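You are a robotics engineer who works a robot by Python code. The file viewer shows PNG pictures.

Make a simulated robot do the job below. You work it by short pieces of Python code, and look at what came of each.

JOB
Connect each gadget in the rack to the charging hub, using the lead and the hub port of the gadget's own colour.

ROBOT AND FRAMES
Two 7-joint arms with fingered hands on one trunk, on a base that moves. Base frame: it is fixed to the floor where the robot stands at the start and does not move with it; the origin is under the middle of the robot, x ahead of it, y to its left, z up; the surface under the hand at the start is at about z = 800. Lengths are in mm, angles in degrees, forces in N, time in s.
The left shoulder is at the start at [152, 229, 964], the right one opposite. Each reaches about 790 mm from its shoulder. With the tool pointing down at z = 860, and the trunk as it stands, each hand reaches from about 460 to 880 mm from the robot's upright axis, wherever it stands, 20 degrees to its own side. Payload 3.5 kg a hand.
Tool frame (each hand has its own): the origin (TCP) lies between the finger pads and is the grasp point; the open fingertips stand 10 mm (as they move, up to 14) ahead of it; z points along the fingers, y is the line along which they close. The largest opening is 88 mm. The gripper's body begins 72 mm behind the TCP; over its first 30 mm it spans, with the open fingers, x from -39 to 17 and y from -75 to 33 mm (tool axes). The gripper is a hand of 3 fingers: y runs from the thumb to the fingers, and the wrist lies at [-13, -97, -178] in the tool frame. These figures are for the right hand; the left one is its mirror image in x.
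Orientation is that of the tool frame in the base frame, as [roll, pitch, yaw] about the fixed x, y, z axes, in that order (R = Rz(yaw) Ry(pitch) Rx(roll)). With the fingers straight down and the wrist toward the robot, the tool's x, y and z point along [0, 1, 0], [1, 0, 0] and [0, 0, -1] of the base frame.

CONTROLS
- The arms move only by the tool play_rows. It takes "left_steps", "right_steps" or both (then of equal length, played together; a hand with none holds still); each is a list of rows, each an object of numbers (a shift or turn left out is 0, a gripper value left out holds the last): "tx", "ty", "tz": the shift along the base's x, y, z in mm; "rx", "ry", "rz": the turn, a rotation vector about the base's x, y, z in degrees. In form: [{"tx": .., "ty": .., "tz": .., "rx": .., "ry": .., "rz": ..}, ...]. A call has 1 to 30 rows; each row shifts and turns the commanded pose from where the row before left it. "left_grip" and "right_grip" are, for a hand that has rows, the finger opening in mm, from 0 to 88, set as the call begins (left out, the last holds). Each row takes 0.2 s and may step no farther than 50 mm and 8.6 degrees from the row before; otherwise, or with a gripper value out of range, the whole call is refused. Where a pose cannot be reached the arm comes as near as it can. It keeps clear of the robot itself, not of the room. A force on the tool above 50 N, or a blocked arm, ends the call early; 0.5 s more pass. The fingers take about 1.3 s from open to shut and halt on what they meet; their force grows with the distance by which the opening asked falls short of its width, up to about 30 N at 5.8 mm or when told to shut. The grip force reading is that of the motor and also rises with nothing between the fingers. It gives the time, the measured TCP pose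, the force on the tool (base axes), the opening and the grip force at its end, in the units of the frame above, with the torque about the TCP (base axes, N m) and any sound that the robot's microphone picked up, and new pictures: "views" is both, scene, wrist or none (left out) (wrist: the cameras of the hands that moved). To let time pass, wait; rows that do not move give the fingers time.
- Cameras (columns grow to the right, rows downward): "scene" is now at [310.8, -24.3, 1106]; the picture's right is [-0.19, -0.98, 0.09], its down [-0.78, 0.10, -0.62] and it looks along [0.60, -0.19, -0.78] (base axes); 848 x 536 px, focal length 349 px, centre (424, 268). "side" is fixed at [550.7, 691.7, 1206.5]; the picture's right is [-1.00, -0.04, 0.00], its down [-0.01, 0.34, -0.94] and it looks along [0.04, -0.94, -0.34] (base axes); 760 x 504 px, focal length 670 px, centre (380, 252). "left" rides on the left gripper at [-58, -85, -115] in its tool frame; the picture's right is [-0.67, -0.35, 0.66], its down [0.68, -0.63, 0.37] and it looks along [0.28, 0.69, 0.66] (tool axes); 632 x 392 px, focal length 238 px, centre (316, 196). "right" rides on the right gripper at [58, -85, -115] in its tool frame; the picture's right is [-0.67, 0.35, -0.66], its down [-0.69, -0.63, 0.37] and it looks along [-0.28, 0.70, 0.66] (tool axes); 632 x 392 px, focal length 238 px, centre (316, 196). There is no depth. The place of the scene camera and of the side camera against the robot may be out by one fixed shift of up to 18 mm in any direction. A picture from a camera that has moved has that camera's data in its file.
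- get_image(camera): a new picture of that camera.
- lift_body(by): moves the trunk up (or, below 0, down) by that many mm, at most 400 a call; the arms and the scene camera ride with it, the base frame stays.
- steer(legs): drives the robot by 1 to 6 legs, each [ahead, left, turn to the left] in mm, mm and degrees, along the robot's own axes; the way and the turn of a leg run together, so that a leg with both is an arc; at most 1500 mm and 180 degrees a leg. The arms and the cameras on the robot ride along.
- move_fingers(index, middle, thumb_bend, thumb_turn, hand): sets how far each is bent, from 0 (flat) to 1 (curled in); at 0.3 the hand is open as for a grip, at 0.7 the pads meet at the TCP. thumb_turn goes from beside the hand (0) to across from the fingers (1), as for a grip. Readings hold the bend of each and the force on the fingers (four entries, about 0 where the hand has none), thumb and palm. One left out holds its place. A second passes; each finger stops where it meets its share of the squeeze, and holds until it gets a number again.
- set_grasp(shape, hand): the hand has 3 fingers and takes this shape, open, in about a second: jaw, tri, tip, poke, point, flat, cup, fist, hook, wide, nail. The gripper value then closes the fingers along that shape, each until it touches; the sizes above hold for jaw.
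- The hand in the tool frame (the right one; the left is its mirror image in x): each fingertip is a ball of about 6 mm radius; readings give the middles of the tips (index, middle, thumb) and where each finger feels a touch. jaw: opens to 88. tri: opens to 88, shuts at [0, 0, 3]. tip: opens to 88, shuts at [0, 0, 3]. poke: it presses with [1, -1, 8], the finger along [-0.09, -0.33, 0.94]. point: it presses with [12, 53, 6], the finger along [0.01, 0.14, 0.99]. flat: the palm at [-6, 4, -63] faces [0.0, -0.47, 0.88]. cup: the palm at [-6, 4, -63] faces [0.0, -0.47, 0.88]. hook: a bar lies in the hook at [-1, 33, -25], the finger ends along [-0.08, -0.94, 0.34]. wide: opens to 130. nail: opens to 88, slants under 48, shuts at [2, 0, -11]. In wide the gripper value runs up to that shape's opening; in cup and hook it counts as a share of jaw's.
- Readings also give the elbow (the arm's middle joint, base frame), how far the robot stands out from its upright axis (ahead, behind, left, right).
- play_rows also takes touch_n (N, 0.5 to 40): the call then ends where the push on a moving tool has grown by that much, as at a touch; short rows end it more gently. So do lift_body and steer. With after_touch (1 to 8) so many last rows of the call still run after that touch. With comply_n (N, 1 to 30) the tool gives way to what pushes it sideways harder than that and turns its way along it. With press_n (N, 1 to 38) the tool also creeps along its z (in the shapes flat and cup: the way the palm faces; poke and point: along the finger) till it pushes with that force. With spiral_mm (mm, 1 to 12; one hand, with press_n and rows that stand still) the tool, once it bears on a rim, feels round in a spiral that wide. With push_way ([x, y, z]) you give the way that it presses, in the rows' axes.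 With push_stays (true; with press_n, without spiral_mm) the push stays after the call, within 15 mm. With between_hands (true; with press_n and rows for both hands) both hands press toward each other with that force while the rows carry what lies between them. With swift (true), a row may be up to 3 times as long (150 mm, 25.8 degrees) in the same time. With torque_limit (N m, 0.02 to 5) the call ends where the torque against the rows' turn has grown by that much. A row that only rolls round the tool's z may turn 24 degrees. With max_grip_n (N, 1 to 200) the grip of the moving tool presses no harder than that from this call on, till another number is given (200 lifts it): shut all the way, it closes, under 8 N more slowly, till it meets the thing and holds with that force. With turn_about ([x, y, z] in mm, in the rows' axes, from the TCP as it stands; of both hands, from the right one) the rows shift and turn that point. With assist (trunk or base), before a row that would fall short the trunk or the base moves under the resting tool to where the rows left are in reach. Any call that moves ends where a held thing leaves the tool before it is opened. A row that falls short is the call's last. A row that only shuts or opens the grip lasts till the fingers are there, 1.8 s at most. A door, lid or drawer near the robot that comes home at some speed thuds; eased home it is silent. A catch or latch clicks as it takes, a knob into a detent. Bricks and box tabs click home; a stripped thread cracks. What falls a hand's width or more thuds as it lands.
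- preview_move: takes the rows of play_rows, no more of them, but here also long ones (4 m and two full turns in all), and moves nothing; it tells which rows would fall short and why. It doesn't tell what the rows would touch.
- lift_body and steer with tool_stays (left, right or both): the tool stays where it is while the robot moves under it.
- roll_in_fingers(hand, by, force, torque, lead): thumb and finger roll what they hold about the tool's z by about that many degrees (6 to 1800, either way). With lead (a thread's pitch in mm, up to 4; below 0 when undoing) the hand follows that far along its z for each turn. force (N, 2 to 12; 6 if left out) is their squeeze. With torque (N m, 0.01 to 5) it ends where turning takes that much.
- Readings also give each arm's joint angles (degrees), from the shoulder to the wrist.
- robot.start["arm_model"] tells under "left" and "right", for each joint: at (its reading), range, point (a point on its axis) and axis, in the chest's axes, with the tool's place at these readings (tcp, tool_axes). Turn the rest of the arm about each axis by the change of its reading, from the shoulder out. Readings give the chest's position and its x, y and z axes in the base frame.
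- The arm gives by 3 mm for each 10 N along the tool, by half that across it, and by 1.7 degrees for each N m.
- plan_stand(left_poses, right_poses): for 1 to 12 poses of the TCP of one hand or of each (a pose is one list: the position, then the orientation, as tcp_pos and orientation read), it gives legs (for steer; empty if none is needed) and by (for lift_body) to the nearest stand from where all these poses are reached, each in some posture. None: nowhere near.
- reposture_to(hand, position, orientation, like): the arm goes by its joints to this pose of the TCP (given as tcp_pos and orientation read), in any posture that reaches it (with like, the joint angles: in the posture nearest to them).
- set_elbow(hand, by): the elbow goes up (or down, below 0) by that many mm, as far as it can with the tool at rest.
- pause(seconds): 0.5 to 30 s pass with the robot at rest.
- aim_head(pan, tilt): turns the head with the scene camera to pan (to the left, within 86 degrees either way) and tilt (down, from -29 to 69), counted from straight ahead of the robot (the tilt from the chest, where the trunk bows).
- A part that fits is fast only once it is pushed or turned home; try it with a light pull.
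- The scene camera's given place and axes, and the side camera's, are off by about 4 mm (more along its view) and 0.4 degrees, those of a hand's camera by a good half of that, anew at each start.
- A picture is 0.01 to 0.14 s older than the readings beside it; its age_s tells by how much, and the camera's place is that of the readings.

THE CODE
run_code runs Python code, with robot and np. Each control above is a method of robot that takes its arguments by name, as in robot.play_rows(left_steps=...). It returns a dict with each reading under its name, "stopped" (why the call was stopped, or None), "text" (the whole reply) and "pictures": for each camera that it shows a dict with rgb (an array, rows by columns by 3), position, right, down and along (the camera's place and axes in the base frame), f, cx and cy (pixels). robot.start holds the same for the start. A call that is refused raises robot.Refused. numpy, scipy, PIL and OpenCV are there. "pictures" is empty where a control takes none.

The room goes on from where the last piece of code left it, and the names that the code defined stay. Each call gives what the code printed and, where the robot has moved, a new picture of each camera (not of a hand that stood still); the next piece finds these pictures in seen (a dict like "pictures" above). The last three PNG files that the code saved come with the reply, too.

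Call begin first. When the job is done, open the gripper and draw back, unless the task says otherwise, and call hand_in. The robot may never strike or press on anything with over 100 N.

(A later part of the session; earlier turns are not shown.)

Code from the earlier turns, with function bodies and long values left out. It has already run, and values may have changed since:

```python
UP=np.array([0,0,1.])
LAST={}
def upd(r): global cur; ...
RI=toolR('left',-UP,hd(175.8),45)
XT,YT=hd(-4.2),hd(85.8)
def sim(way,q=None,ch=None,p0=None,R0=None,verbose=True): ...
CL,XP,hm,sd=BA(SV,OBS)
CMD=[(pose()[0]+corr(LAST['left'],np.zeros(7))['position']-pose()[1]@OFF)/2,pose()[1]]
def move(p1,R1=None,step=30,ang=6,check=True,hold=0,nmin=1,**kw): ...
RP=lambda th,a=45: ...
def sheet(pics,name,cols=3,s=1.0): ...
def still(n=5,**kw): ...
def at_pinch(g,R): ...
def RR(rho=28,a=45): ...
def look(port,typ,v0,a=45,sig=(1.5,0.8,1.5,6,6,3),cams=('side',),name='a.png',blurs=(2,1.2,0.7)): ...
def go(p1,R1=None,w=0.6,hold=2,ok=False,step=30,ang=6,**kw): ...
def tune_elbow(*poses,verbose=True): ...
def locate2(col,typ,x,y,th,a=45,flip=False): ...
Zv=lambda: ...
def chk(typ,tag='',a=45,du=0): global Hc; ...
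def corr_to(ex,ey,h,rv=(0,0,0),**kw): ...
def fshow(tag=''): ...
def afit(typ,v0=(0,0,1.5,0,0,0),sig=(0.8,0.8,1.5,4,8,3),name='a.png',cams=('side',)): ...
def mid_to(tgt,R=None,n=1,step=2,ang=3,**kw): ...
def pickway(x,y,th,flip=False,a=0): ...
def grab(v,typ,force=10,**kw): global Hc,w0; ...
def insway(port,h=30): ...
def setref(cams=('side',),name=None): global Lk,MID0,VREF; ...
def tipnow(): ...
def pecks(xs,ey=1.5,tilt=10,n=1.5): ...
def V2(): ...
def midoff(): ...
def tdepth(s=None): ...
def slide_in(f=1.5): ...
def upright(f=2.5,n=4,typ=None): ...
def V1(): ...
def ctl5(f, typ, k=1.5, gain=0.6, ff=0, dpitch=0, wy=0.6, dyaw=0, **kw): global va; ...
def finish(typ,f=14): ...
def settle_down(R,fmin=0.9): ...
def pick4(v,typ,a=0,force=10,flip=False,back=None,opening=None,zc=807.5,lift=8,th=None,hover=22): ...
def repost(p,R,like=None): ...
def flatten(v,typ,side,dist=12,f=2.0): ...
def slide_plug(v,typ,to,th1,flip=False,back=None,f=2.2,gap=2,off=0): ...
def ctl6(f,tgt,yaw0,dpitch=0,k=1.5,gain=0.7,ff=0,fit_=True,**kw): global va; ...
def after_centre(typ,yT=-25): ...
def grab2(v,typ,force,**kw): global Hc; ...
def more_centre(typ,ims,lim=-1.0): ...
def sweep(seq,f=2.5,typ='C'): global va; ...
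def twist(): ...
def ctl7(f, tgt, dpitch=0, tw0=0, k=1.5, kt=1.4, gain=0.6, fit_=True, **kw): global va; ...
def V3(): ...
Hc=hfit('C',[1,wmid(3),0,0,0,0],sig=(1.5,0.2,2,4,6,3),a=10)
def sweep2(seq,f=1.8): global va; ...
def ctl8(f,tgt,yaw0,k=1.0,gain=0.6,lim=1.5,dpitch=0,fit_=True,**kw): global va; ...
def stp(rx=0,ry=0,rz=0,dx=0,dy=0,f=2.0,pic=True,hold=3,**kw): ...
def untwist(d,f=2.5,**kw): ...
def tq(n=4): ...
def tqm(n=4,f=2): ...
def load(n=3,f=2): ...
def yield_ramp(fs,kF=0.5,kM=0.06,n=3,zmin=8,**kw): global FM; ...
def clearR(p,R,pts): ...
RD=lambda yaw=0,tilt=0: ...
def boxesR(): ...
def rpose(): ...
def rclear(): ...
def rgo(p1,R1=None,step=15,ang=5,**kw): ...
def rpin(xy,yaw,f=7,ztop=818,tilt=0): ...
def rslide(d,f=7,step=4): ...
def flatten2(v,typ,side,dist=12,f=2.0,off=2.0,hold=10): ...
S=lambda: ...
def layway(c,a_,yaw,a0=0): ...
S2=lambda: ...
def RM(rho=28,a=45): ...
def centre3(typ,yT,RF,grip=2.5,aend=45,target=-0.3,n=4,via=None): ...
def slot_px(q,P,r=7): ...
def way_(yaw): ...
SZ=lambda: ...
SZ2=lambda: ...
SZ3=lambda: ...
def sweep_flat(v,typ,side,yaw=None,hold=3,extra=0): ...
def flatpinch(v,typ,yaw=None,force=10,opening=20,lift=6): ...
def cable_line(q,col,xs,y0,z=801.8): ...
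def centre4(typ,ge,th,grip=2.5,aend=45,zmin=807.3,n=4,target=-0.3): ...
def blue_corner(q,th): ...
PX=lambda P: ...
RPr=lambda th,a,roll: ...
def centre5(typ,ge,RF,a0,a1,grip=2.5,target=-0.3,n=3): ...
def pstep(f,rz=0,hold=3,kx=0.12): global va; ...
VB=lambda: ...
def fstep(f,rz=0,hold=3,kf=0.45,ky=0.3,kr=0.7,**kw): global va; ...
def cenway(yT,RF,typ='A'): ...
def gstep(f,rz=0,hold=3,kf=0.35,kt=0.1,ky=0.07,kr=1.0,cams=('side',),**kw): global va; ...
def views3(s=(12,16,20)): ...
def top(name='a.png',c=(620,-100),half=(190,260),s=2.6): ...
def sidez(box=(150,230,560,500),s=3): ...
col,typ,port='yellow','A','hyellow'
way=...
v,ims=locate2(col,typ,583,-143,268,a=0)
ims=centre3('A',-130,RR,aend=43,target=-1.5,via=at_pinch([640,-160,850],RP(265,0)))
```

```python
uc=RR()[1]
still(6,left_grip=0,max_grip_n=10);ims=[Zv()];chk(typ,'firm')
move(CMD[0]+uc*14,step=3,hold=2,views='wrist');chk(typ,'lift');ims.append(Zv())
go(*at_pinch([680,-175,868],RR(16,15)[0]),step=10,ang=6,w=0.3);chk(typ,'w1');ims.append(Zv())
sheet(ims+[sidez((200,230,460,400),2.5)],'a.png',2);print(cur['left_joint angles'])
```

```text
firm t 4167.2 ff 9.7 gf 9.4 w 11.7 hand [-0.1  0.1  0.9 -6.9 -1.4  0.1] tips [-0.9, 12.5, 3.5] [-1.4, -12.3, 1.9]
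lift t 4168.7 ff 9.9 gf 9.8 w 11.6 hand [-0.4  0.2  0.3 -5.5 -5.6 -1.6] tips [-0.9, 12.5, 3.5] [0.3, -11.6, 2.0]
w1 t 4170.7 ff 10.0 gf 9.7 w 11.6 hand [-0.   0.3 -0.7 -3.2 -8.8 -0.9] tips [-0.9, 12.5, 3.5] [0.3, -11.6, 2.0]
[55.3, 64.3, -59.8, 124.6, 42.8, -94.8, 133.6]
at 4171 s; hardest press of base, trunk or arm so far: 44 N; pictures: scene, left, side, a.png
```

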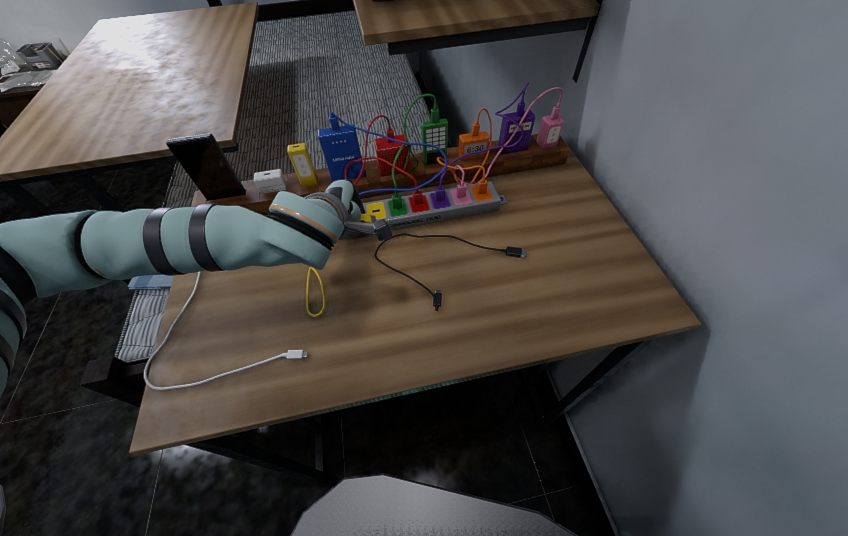

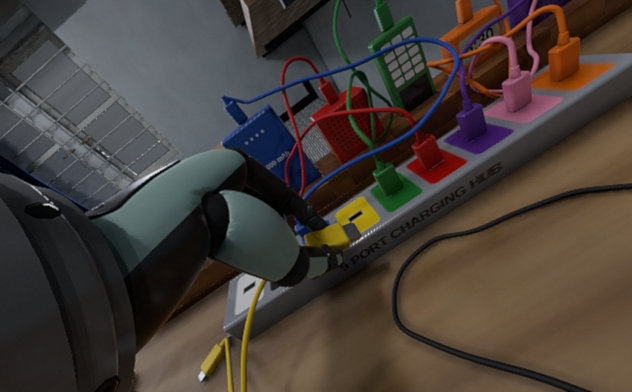

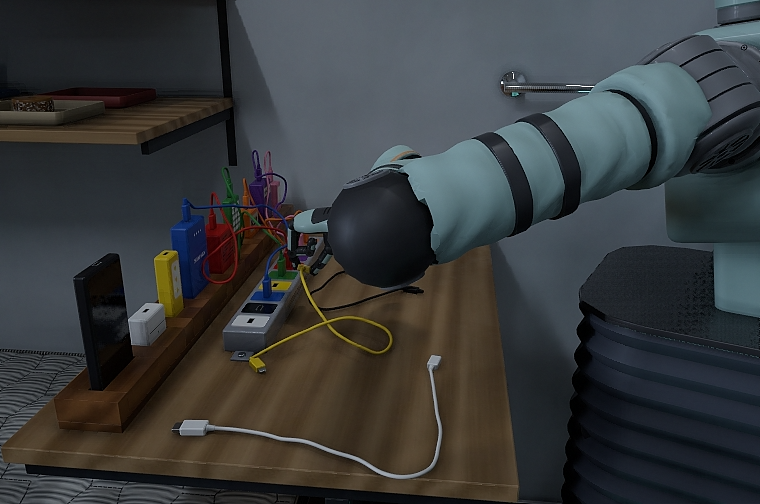

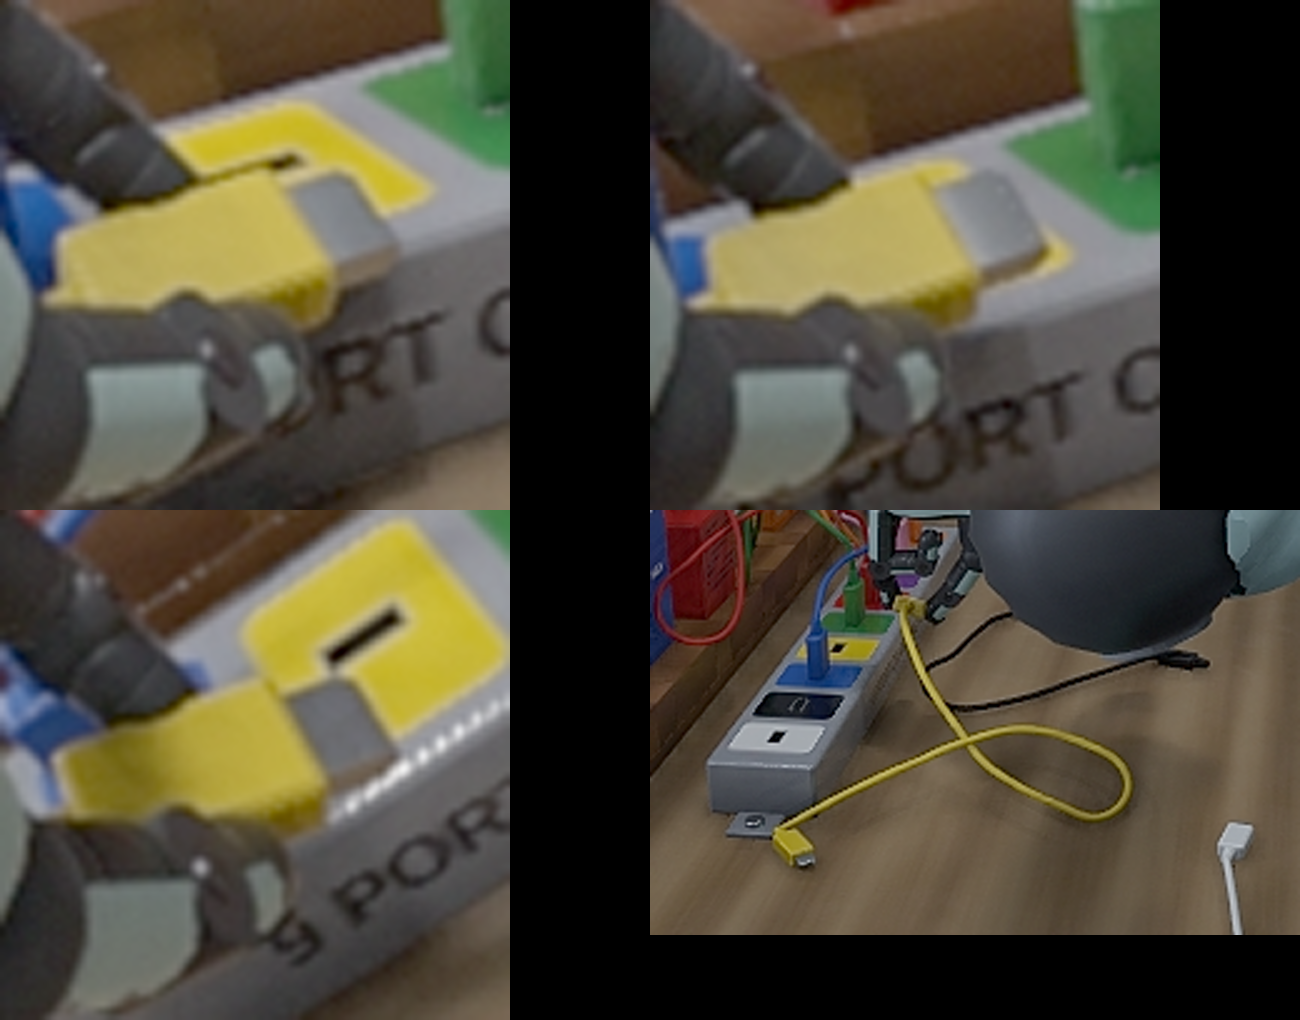

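```python
ims=[]
for g,R in (([672,-180,885],RP(225,-12)),([680,-192,890],RP(192,-33)),(XP[port]+[-18,0,48],RI)):
    go(*at_pinch(g,R),step=10,ang=6,w=0.3);chk(typ,'w');ims.append(Zv())
tune_elbow(*insway(port,40))
sheet(ims+[sidez((200,210,460,400),2.5)],'a.png',2);print(cur['left_joint angles'])
```

```text
w t 4172.9 ff 10.0 gf 9.9 w 11.8 hand [  0.2   0.4  -0.6  -1.9 -11.1   1.9] tips [-0.9, 12.5, 3.5] [0.3, -11.6, 2.0]
w t 4175.0 ff 9.3 gf 10.0 w 11.5 hand [  0.6   0.5  -0.5   2.4 -11.3   4.6] tips [-0.9, 12.5, 3.5] [-1.5, -11.0, 2.3]
w t 4176.8 ff 9.2 gf 9.9 w 11.5 hand [  0.9   0.4  -0.6   5.4 -11.6   5.5] tips [-0.9, 12.5, 3.5] [-1.5, -11.0, 2.3]
elbow: q3 -70 score 51 dz -10 [ 69  71 -73 116  37 -46  24] 1094
[68.7, 70.9, -73.1, 116.1, 36.8, -46.3, 23.7]
at 4177 s; hardest press of base, trunk or arm so far: 44 N; pictures: scene, left, side, a.png
```

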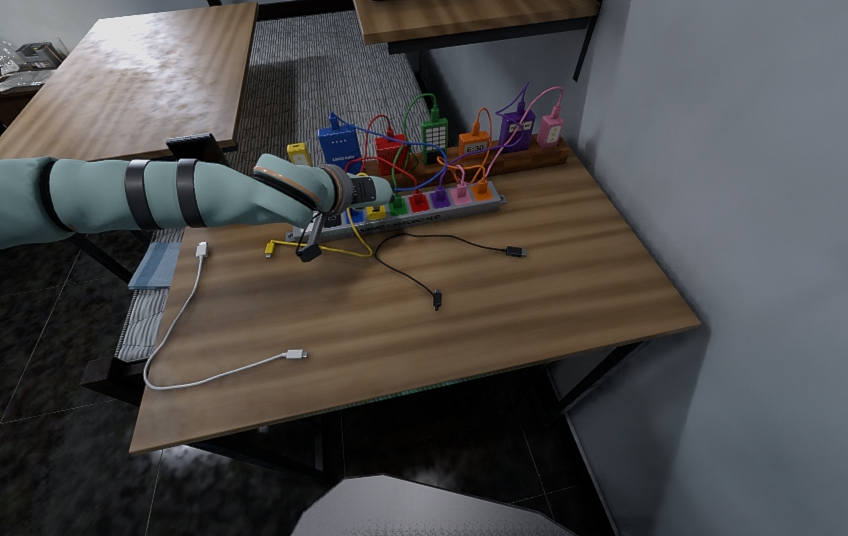

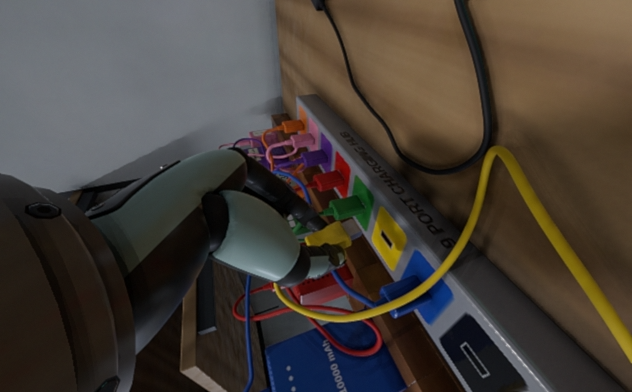

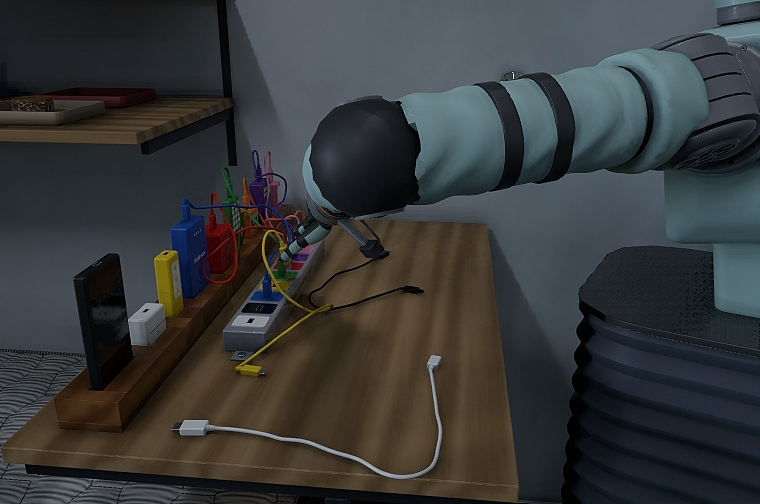

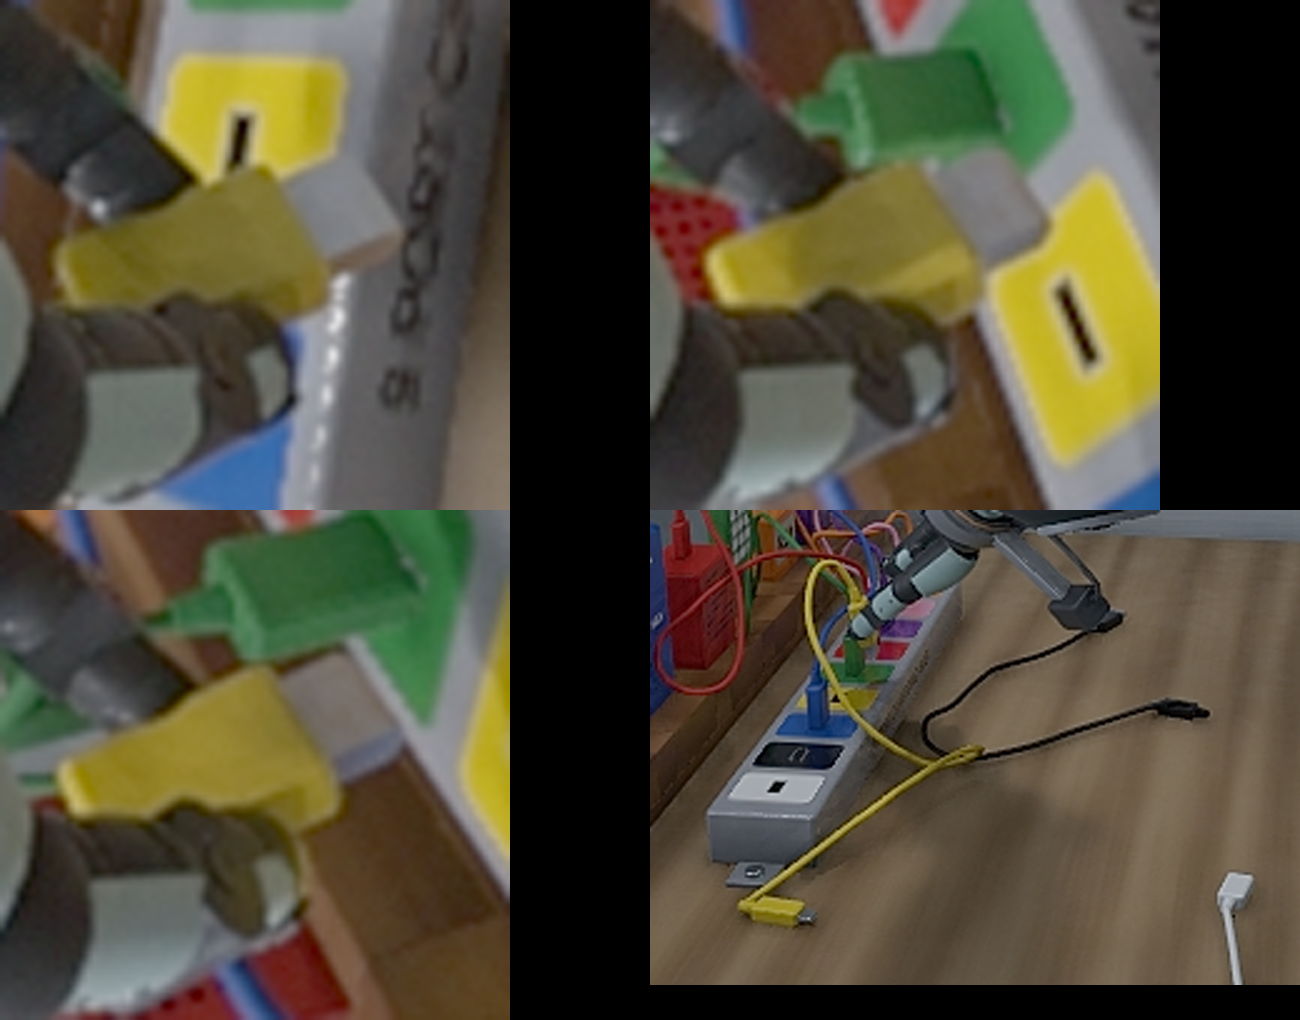

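```python
go(*at_pinch(XP[port]+[-6,0,42],RI),step=5,w=0.3);chk(typ,'hover')
Lk=look(port,typ,Hc['v'],sig=(1.5,0.4,1.5,4,8,4),cams=('side',));fshow()
```

```text
hover t 4177.8 ff 9.6 gf 10.1 w 10.6 hand [ 1.2  0.4 -1.1  6.5 -8.9  1.4] tips [-2.3, 10.6, 3.6] [0.3, -11.3, 2.9]
cam fix [ 0.41 -0.01  0.64] 1 rms 0.01
hand [  0.92   0.03  -0.79   7.85 -10.39   1.01] shift [-0.11  0.04 -0.37] | tip-port (x,y,z) [-8.92, -0.89, 20.47] tilt [-0.36 10.63 -7.96] tool-cmd [ 0.2  -0.41  0.36]
 mid [-6.6  0.1 41. ] line y-4 r6 gz 41.9 F [ 0.2 -0.4  0. ] hand [-0.  0. -0.] ff 9.6
at 4178 s; hardest press of base, trunk or arm so far: 44 N; pictures: scene, left, side, a.png
```

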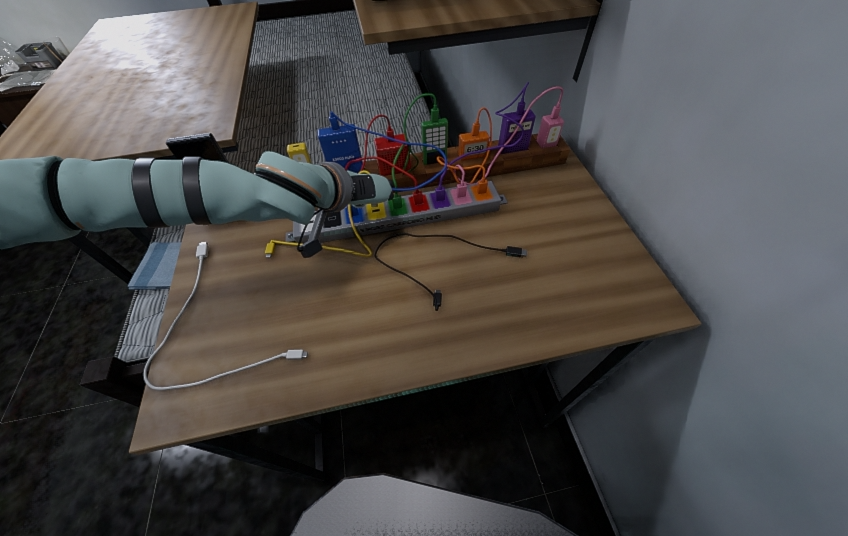

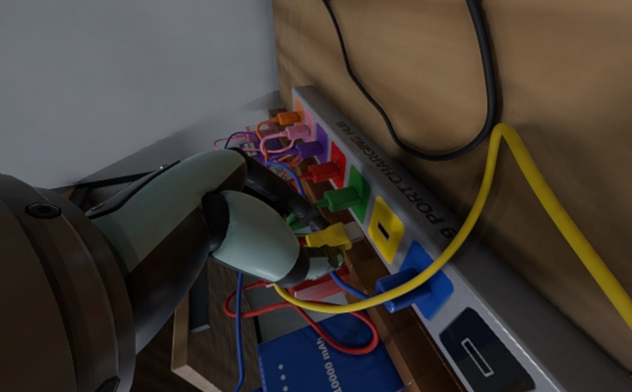

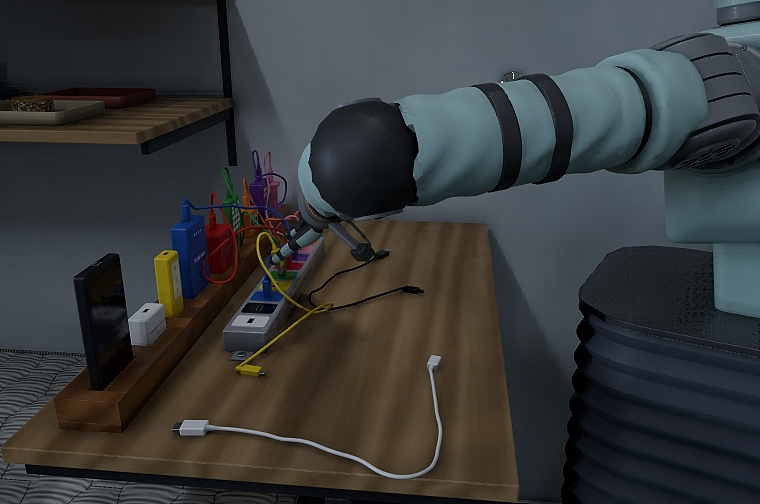

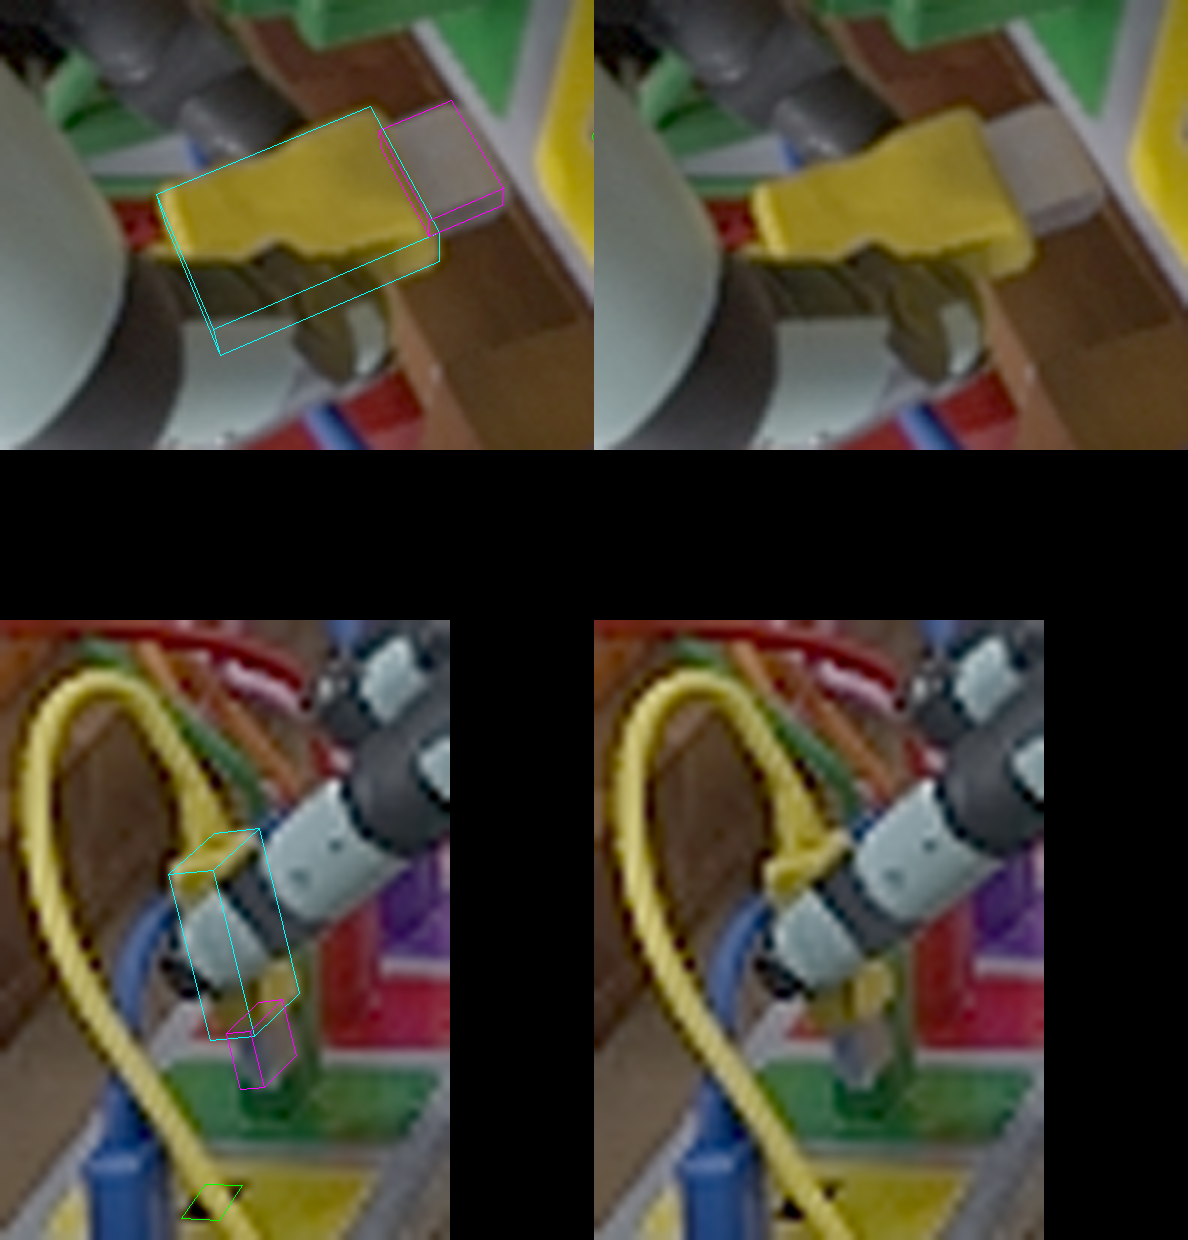

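```python
corr_to(0,0.5,8,rv=-YT*10+UP*5)
Lk=look(port,typ,Lk['v'],sig=(1.5,0.4,1.5,4,6,4),cams=('side',));fshow();print(cur['left_joint angles'])
```

```text
cam fix [-0.01 -0.13  0.22] 1 rms 0.0
hand [  1.55   0.27  -0.9   10.48 -10.42   4.18] shift [ 0.22  0.14 -0.13] | tip-port (x,y,z) [-0.32, -1.01, 7.56] tilt [-3.77  0.75 -5.72] tool-cmd [-0.33 -0.59  0.48]
 mid [-1.5  1.5 29.1] line y4 r2 gz 30.4 F [-0.2  0.3 -0.2] hand [ -0. -10.   5.] ff 9.7  
[60.2, 65.0, -68.7, 114.4, 20.1, -56.5, 32.3]
at 4179 s; hardest press of base, trunk or arm so far: 44 N; pictures: scene, left, side, a.png
```

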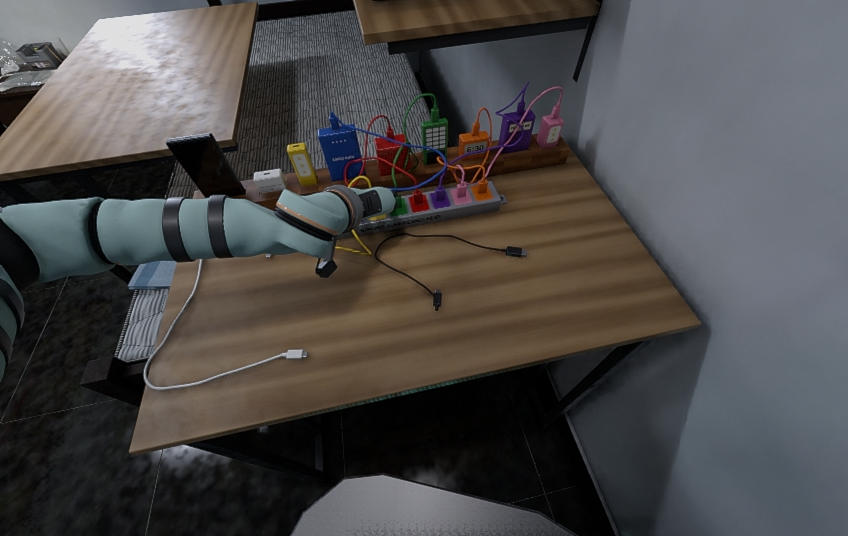

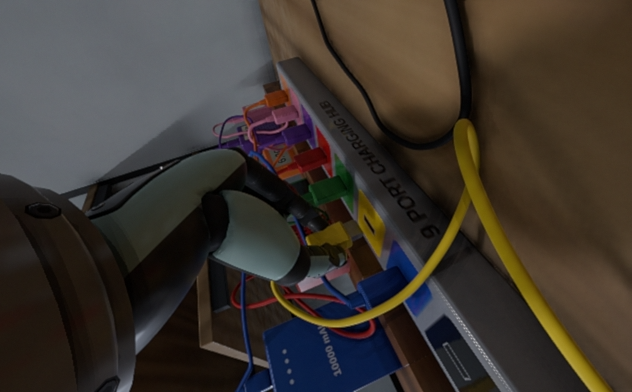

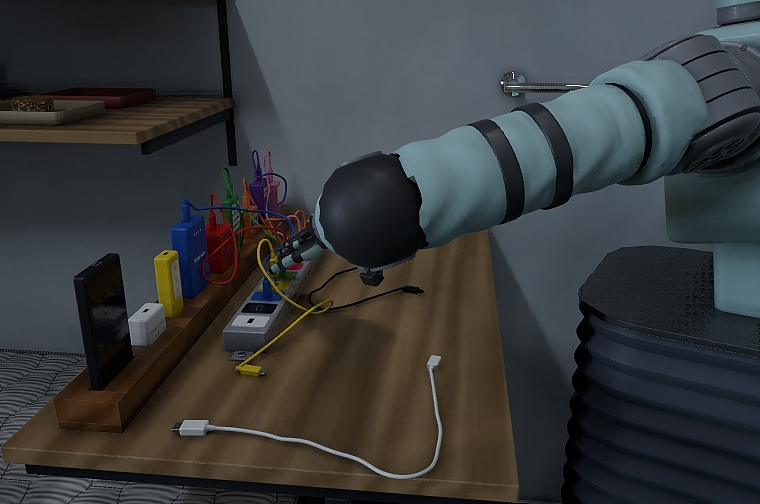

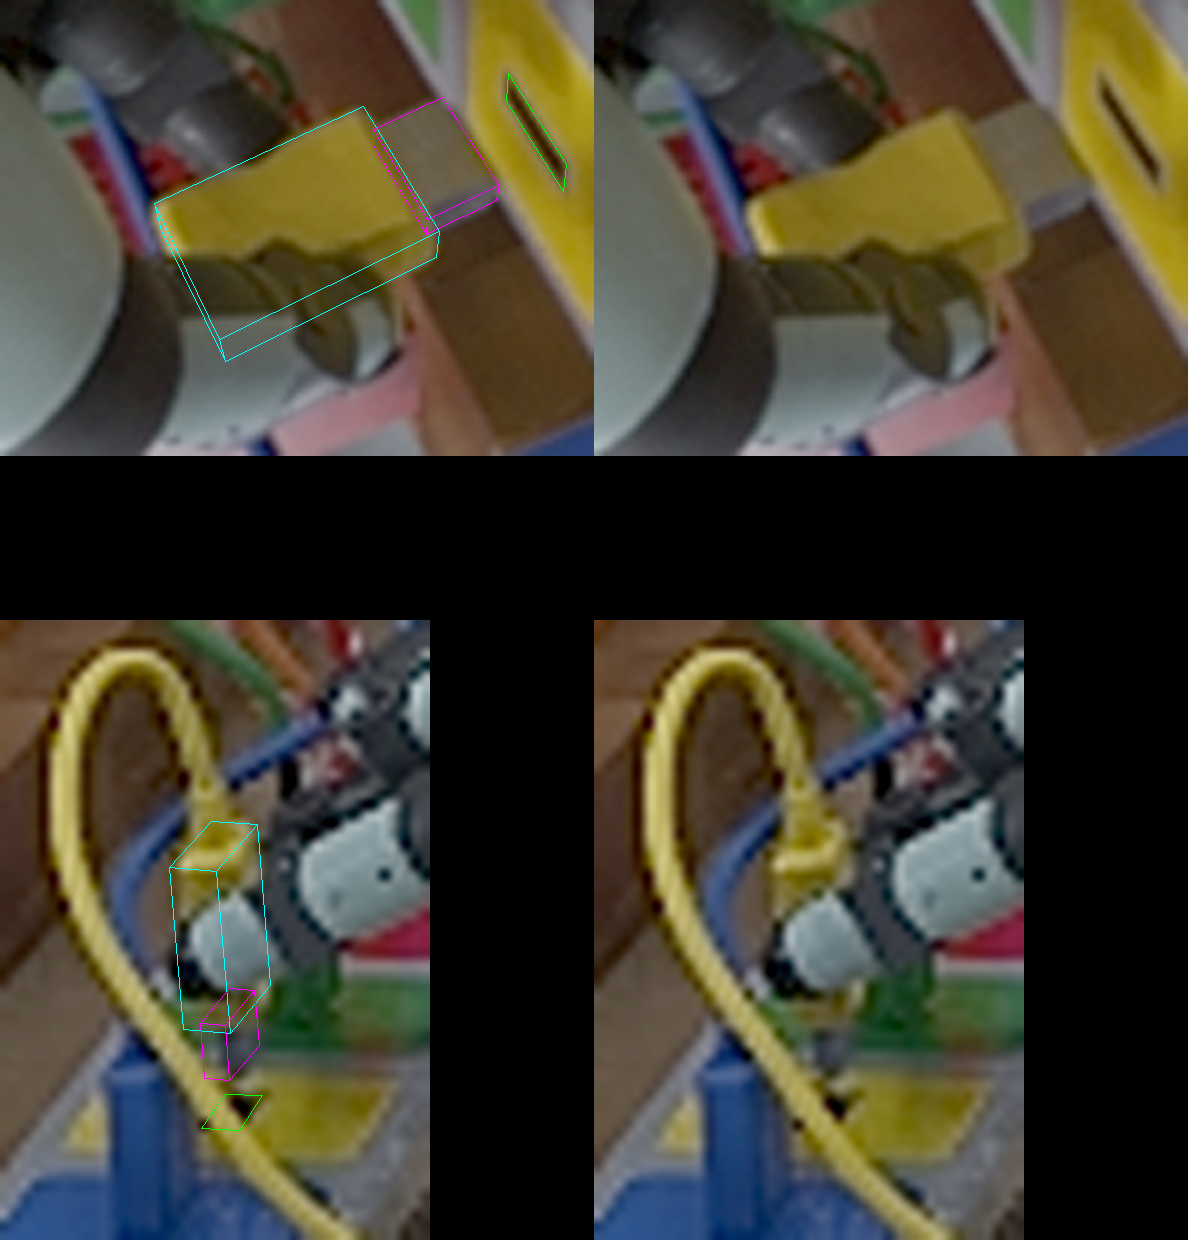

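```python
VREF=Lk['v'].copy();VREF[3]=6.5;VREF[5]=2.5
tipnow();print(Lk['e'],Lk['ang'])
corr_to(0.3,1.5,4,rv=XT*(10-Lk['ang'][0]))
ims=[];ok=pecks([0.3,0.9,-0.3,1.5,-0.9]);print(ok)
sheet(ims[-6:],'a.png',2)
```

```text
[-0.13 -0.13  7.67] [-2.43  0.72 -1.62]
peck 0.3 air [0.1 0.5 1.7] down [-0.7  1.5 -1.1] corner -2.2 F [ 0.2 -0.4  0.8]
True
at 4187 s; hardest press of base, trunk or arm so far: 44 N; pictures: scene, left, side, a.png
```

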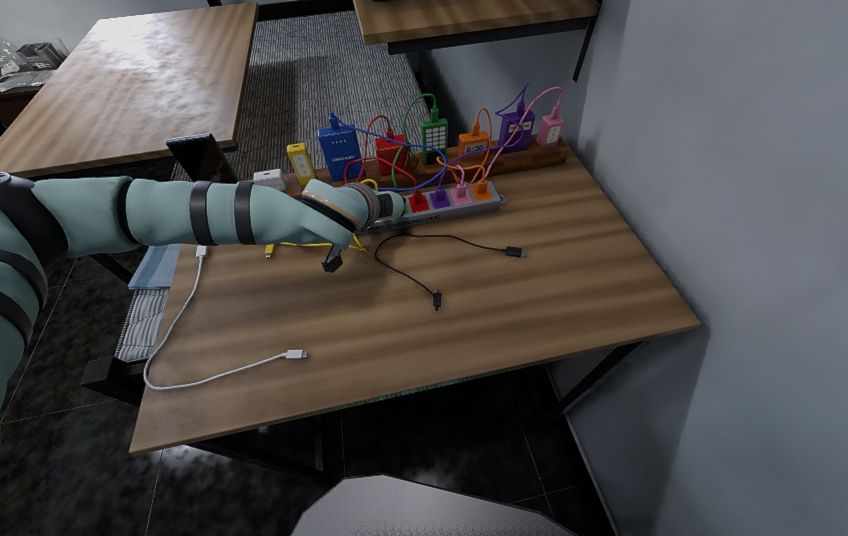

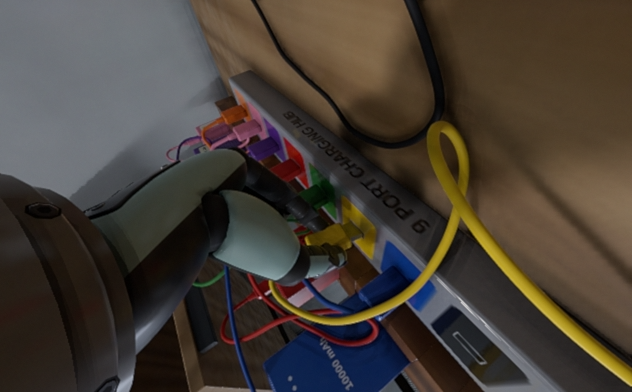

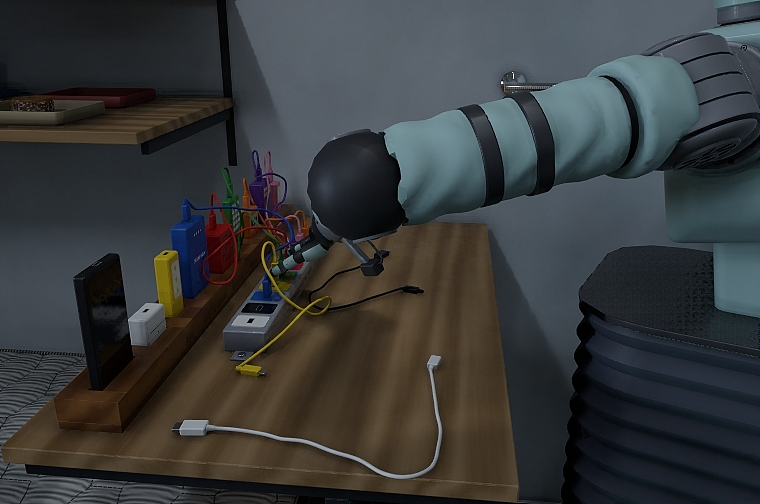

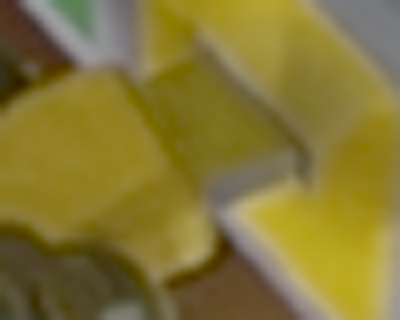

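```python
MO=midoff();print(MO);slide_in();upright()
va=afit(typ,v0=(0,0,1.5,0,0,0));sheet(ims[-8:],'b.png',4)
```

```text
[-1.42  0.86 21.39]
slide e [-1.1  1.1 -1.3] F [ 0.  -0.6  1.6]
slide e [-0.5  0.  -1.5] F [0.  0.2 0.6]
slide e [ 0.4 -1.6 -2. ] F [-0.4  0.9  1.5]
up depth 0.9 mid [-1.  -3.7 20.5] line y8 r11 gz 20.2 F [0.6 0.9 2.3] hand [  9. -10.   7.] ff 9.4  
up depth 1.7 mid [-2.3 -0.7 19.7] line y5 r4 gz 20.3 F [0.1 1.2 2.3] hand [  6. -10.   4.] ff 9.3  
up depth 1.4 mid [-1.9 -0.2 20. ] line y1 r3 gz 20.6 F [ 0.  -0.2  2.5] hand [  4. -10.   2.] ff 9.7  
up depth 2.3 mid [-1.5 -0.2 19.1] line y5 r1 gz 19.8 F [0.4 0.2 2.7] hand [  3. -10.   5.] ff 9.6  
afit port [ 0.6 -1.1] depth 1.7 tilt [ 1.2 -3.8  1.3] sd [0.2 0.2 0.1 0.4 0.4 1.1]
at 4196 s; hardest press of base, trunk or arm so far: 44 N; pictures: scene, left, side, a.png, b.png
```

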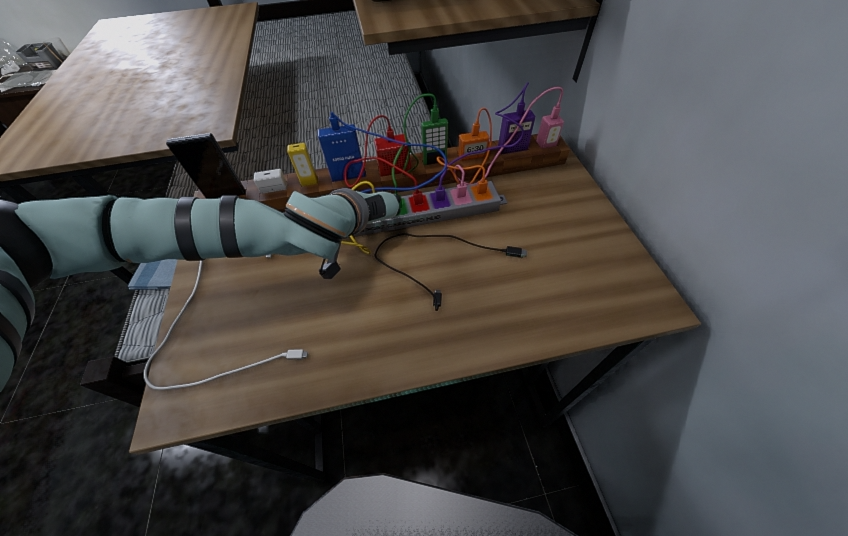

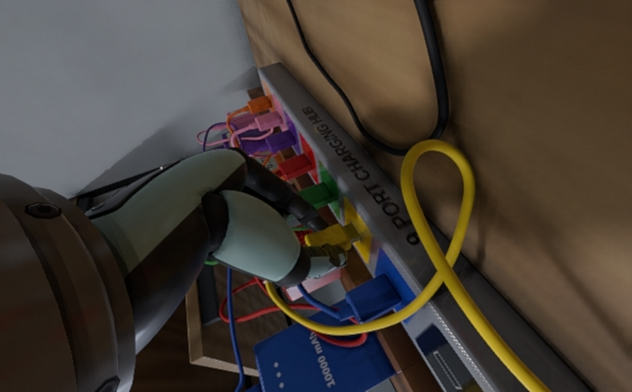

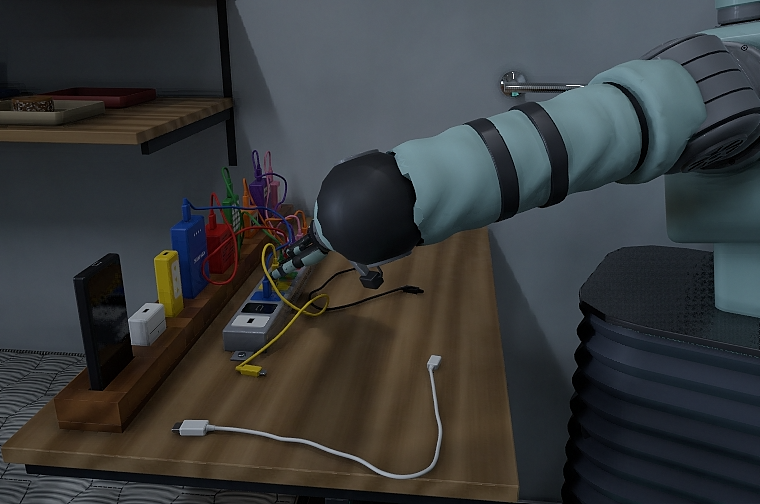

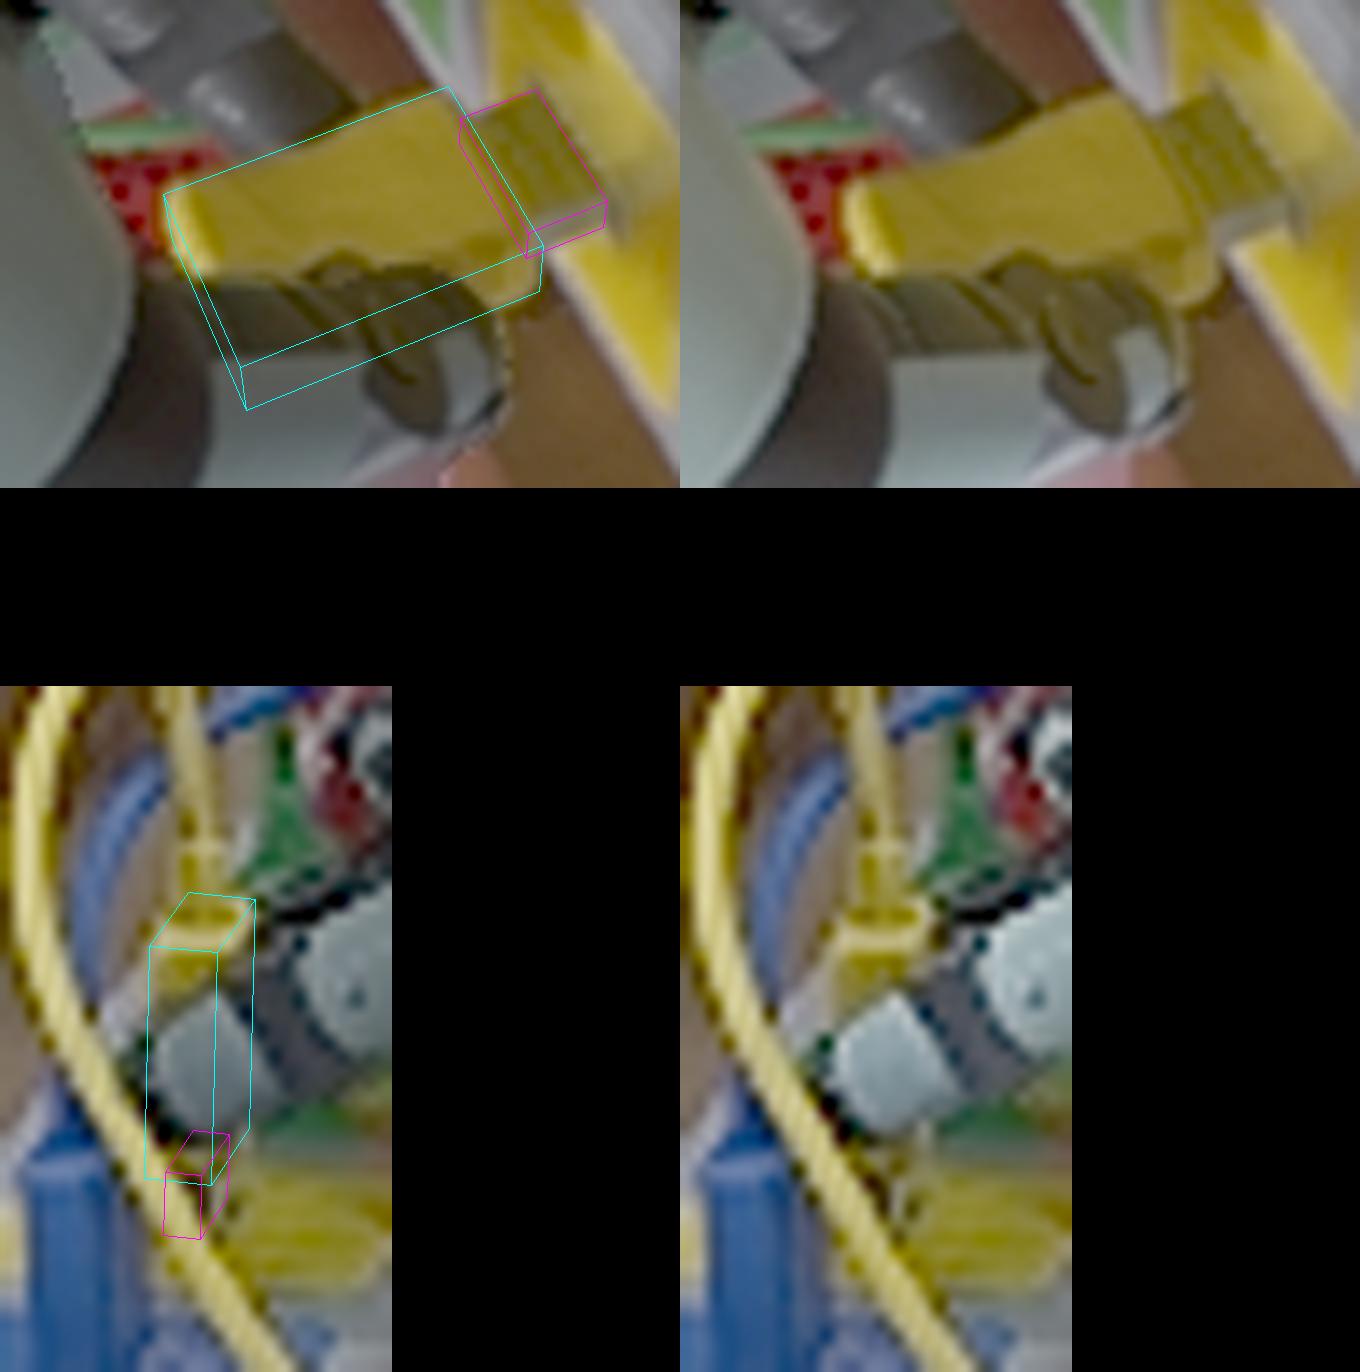

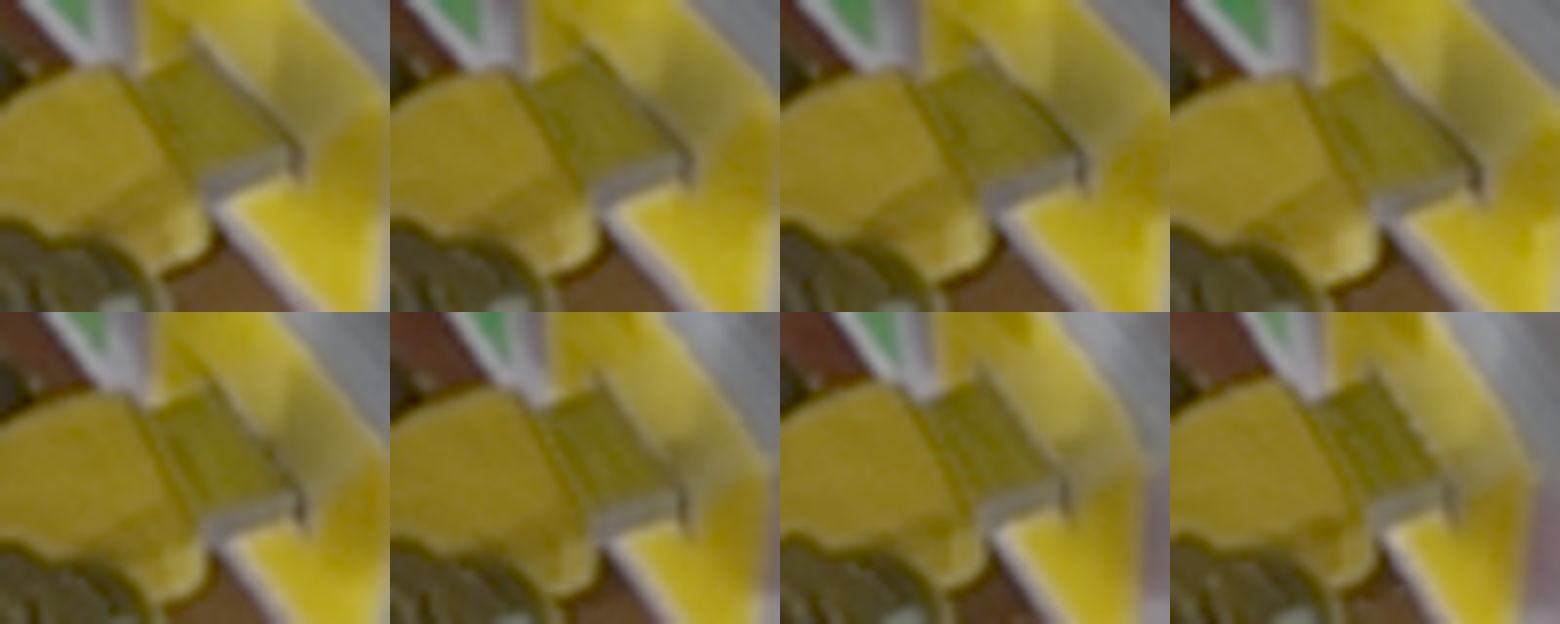

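```python
still(4,left_grip=0,max_grip_n=7);ims=[]
for i in range(6):
    h=ctl6(3.2,(-0.8,0.2),2,dpitch=4.3,k=1.2,gain=0.5)
    if h: break
sheet(views3(),'a.png',3);sheet(ims,'b.png',3)
```

```text
f3.2 mid [-1.3 -0.4 18.7] line y4 r4 gz 19.0 F [-0.8  0.7  3.7] hand [ 4. -6.  4.] ff 7.0  
afit port [ 1.  -0.3] depth 1.5 tilt [ 1.9 -0.6  1.2] sd [0.2 0.2 0.1 0.5 0.6 1.1]
f3.2 mid [ 0.9 -1.  18. ] line y3 r3 gz 18.8 F [-0.3  0.2  3.4] hand [ 5. -2.  2.] ff 7.2  
afit port [ 0.6 -0. ] depth 1.6 tilt [3.3 2.8 3.2] sd [0.2 0.2 0.1 0.6 0.6 1.1]
f3.2 mid [-1.3 -0.6 19. ] line y4 r4 gz 19.3 F [ 0.4 -0.5  2.7] hand [4. 3. 2.] ff 7.2  
afit port [ 0.9 -0.1] depth 1.9 tilt [ 2.  -1.3  3.6] sd [0.2 0.2 0.1 0.5 0.6 1. ]
f3.2 mid [-0.3  0.  17.8] line y-1 r2 gz 18.5 F [ 0.3 -0.4  2.9] hand [3. 7. 0.] ff 7.3  
afit port [1.4 0.6] depth 2.0 tilt [ 1.  -2.1  3.3] sd [0.2 0.2 0.1 0.7 0.7 0.9]
f3.2 mid [-0.5 -1.  17.5] line y0 r1 gz 18.1 F [ 0.4 -0.2  2.9] hand [ 3. 11.  2.] ff 7.3  
afit port [-0.1  0.6] depth 1.9 tilt [2.6 1.  1.7] sd [0.2 0.2 0.1 0.7 0.7 1. ]
f3.2 mid [-0.4 -0.7 16.5] line y1 r-0 gz 17.2 F [ 0.7 -0.7  3.2] hand [ 2. 16.  3.] ff 7.2  
afit port [-1.2  1. ] depth 2.6 tilt [2.8 2.1 2.9] sd [0.3 0.2 0.2 1.1 1.2 1.3]
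at 4205 s; hardest press of base, trunk or arm so far: 44 N; pictures: scene, left, side, a.png, b.png
```

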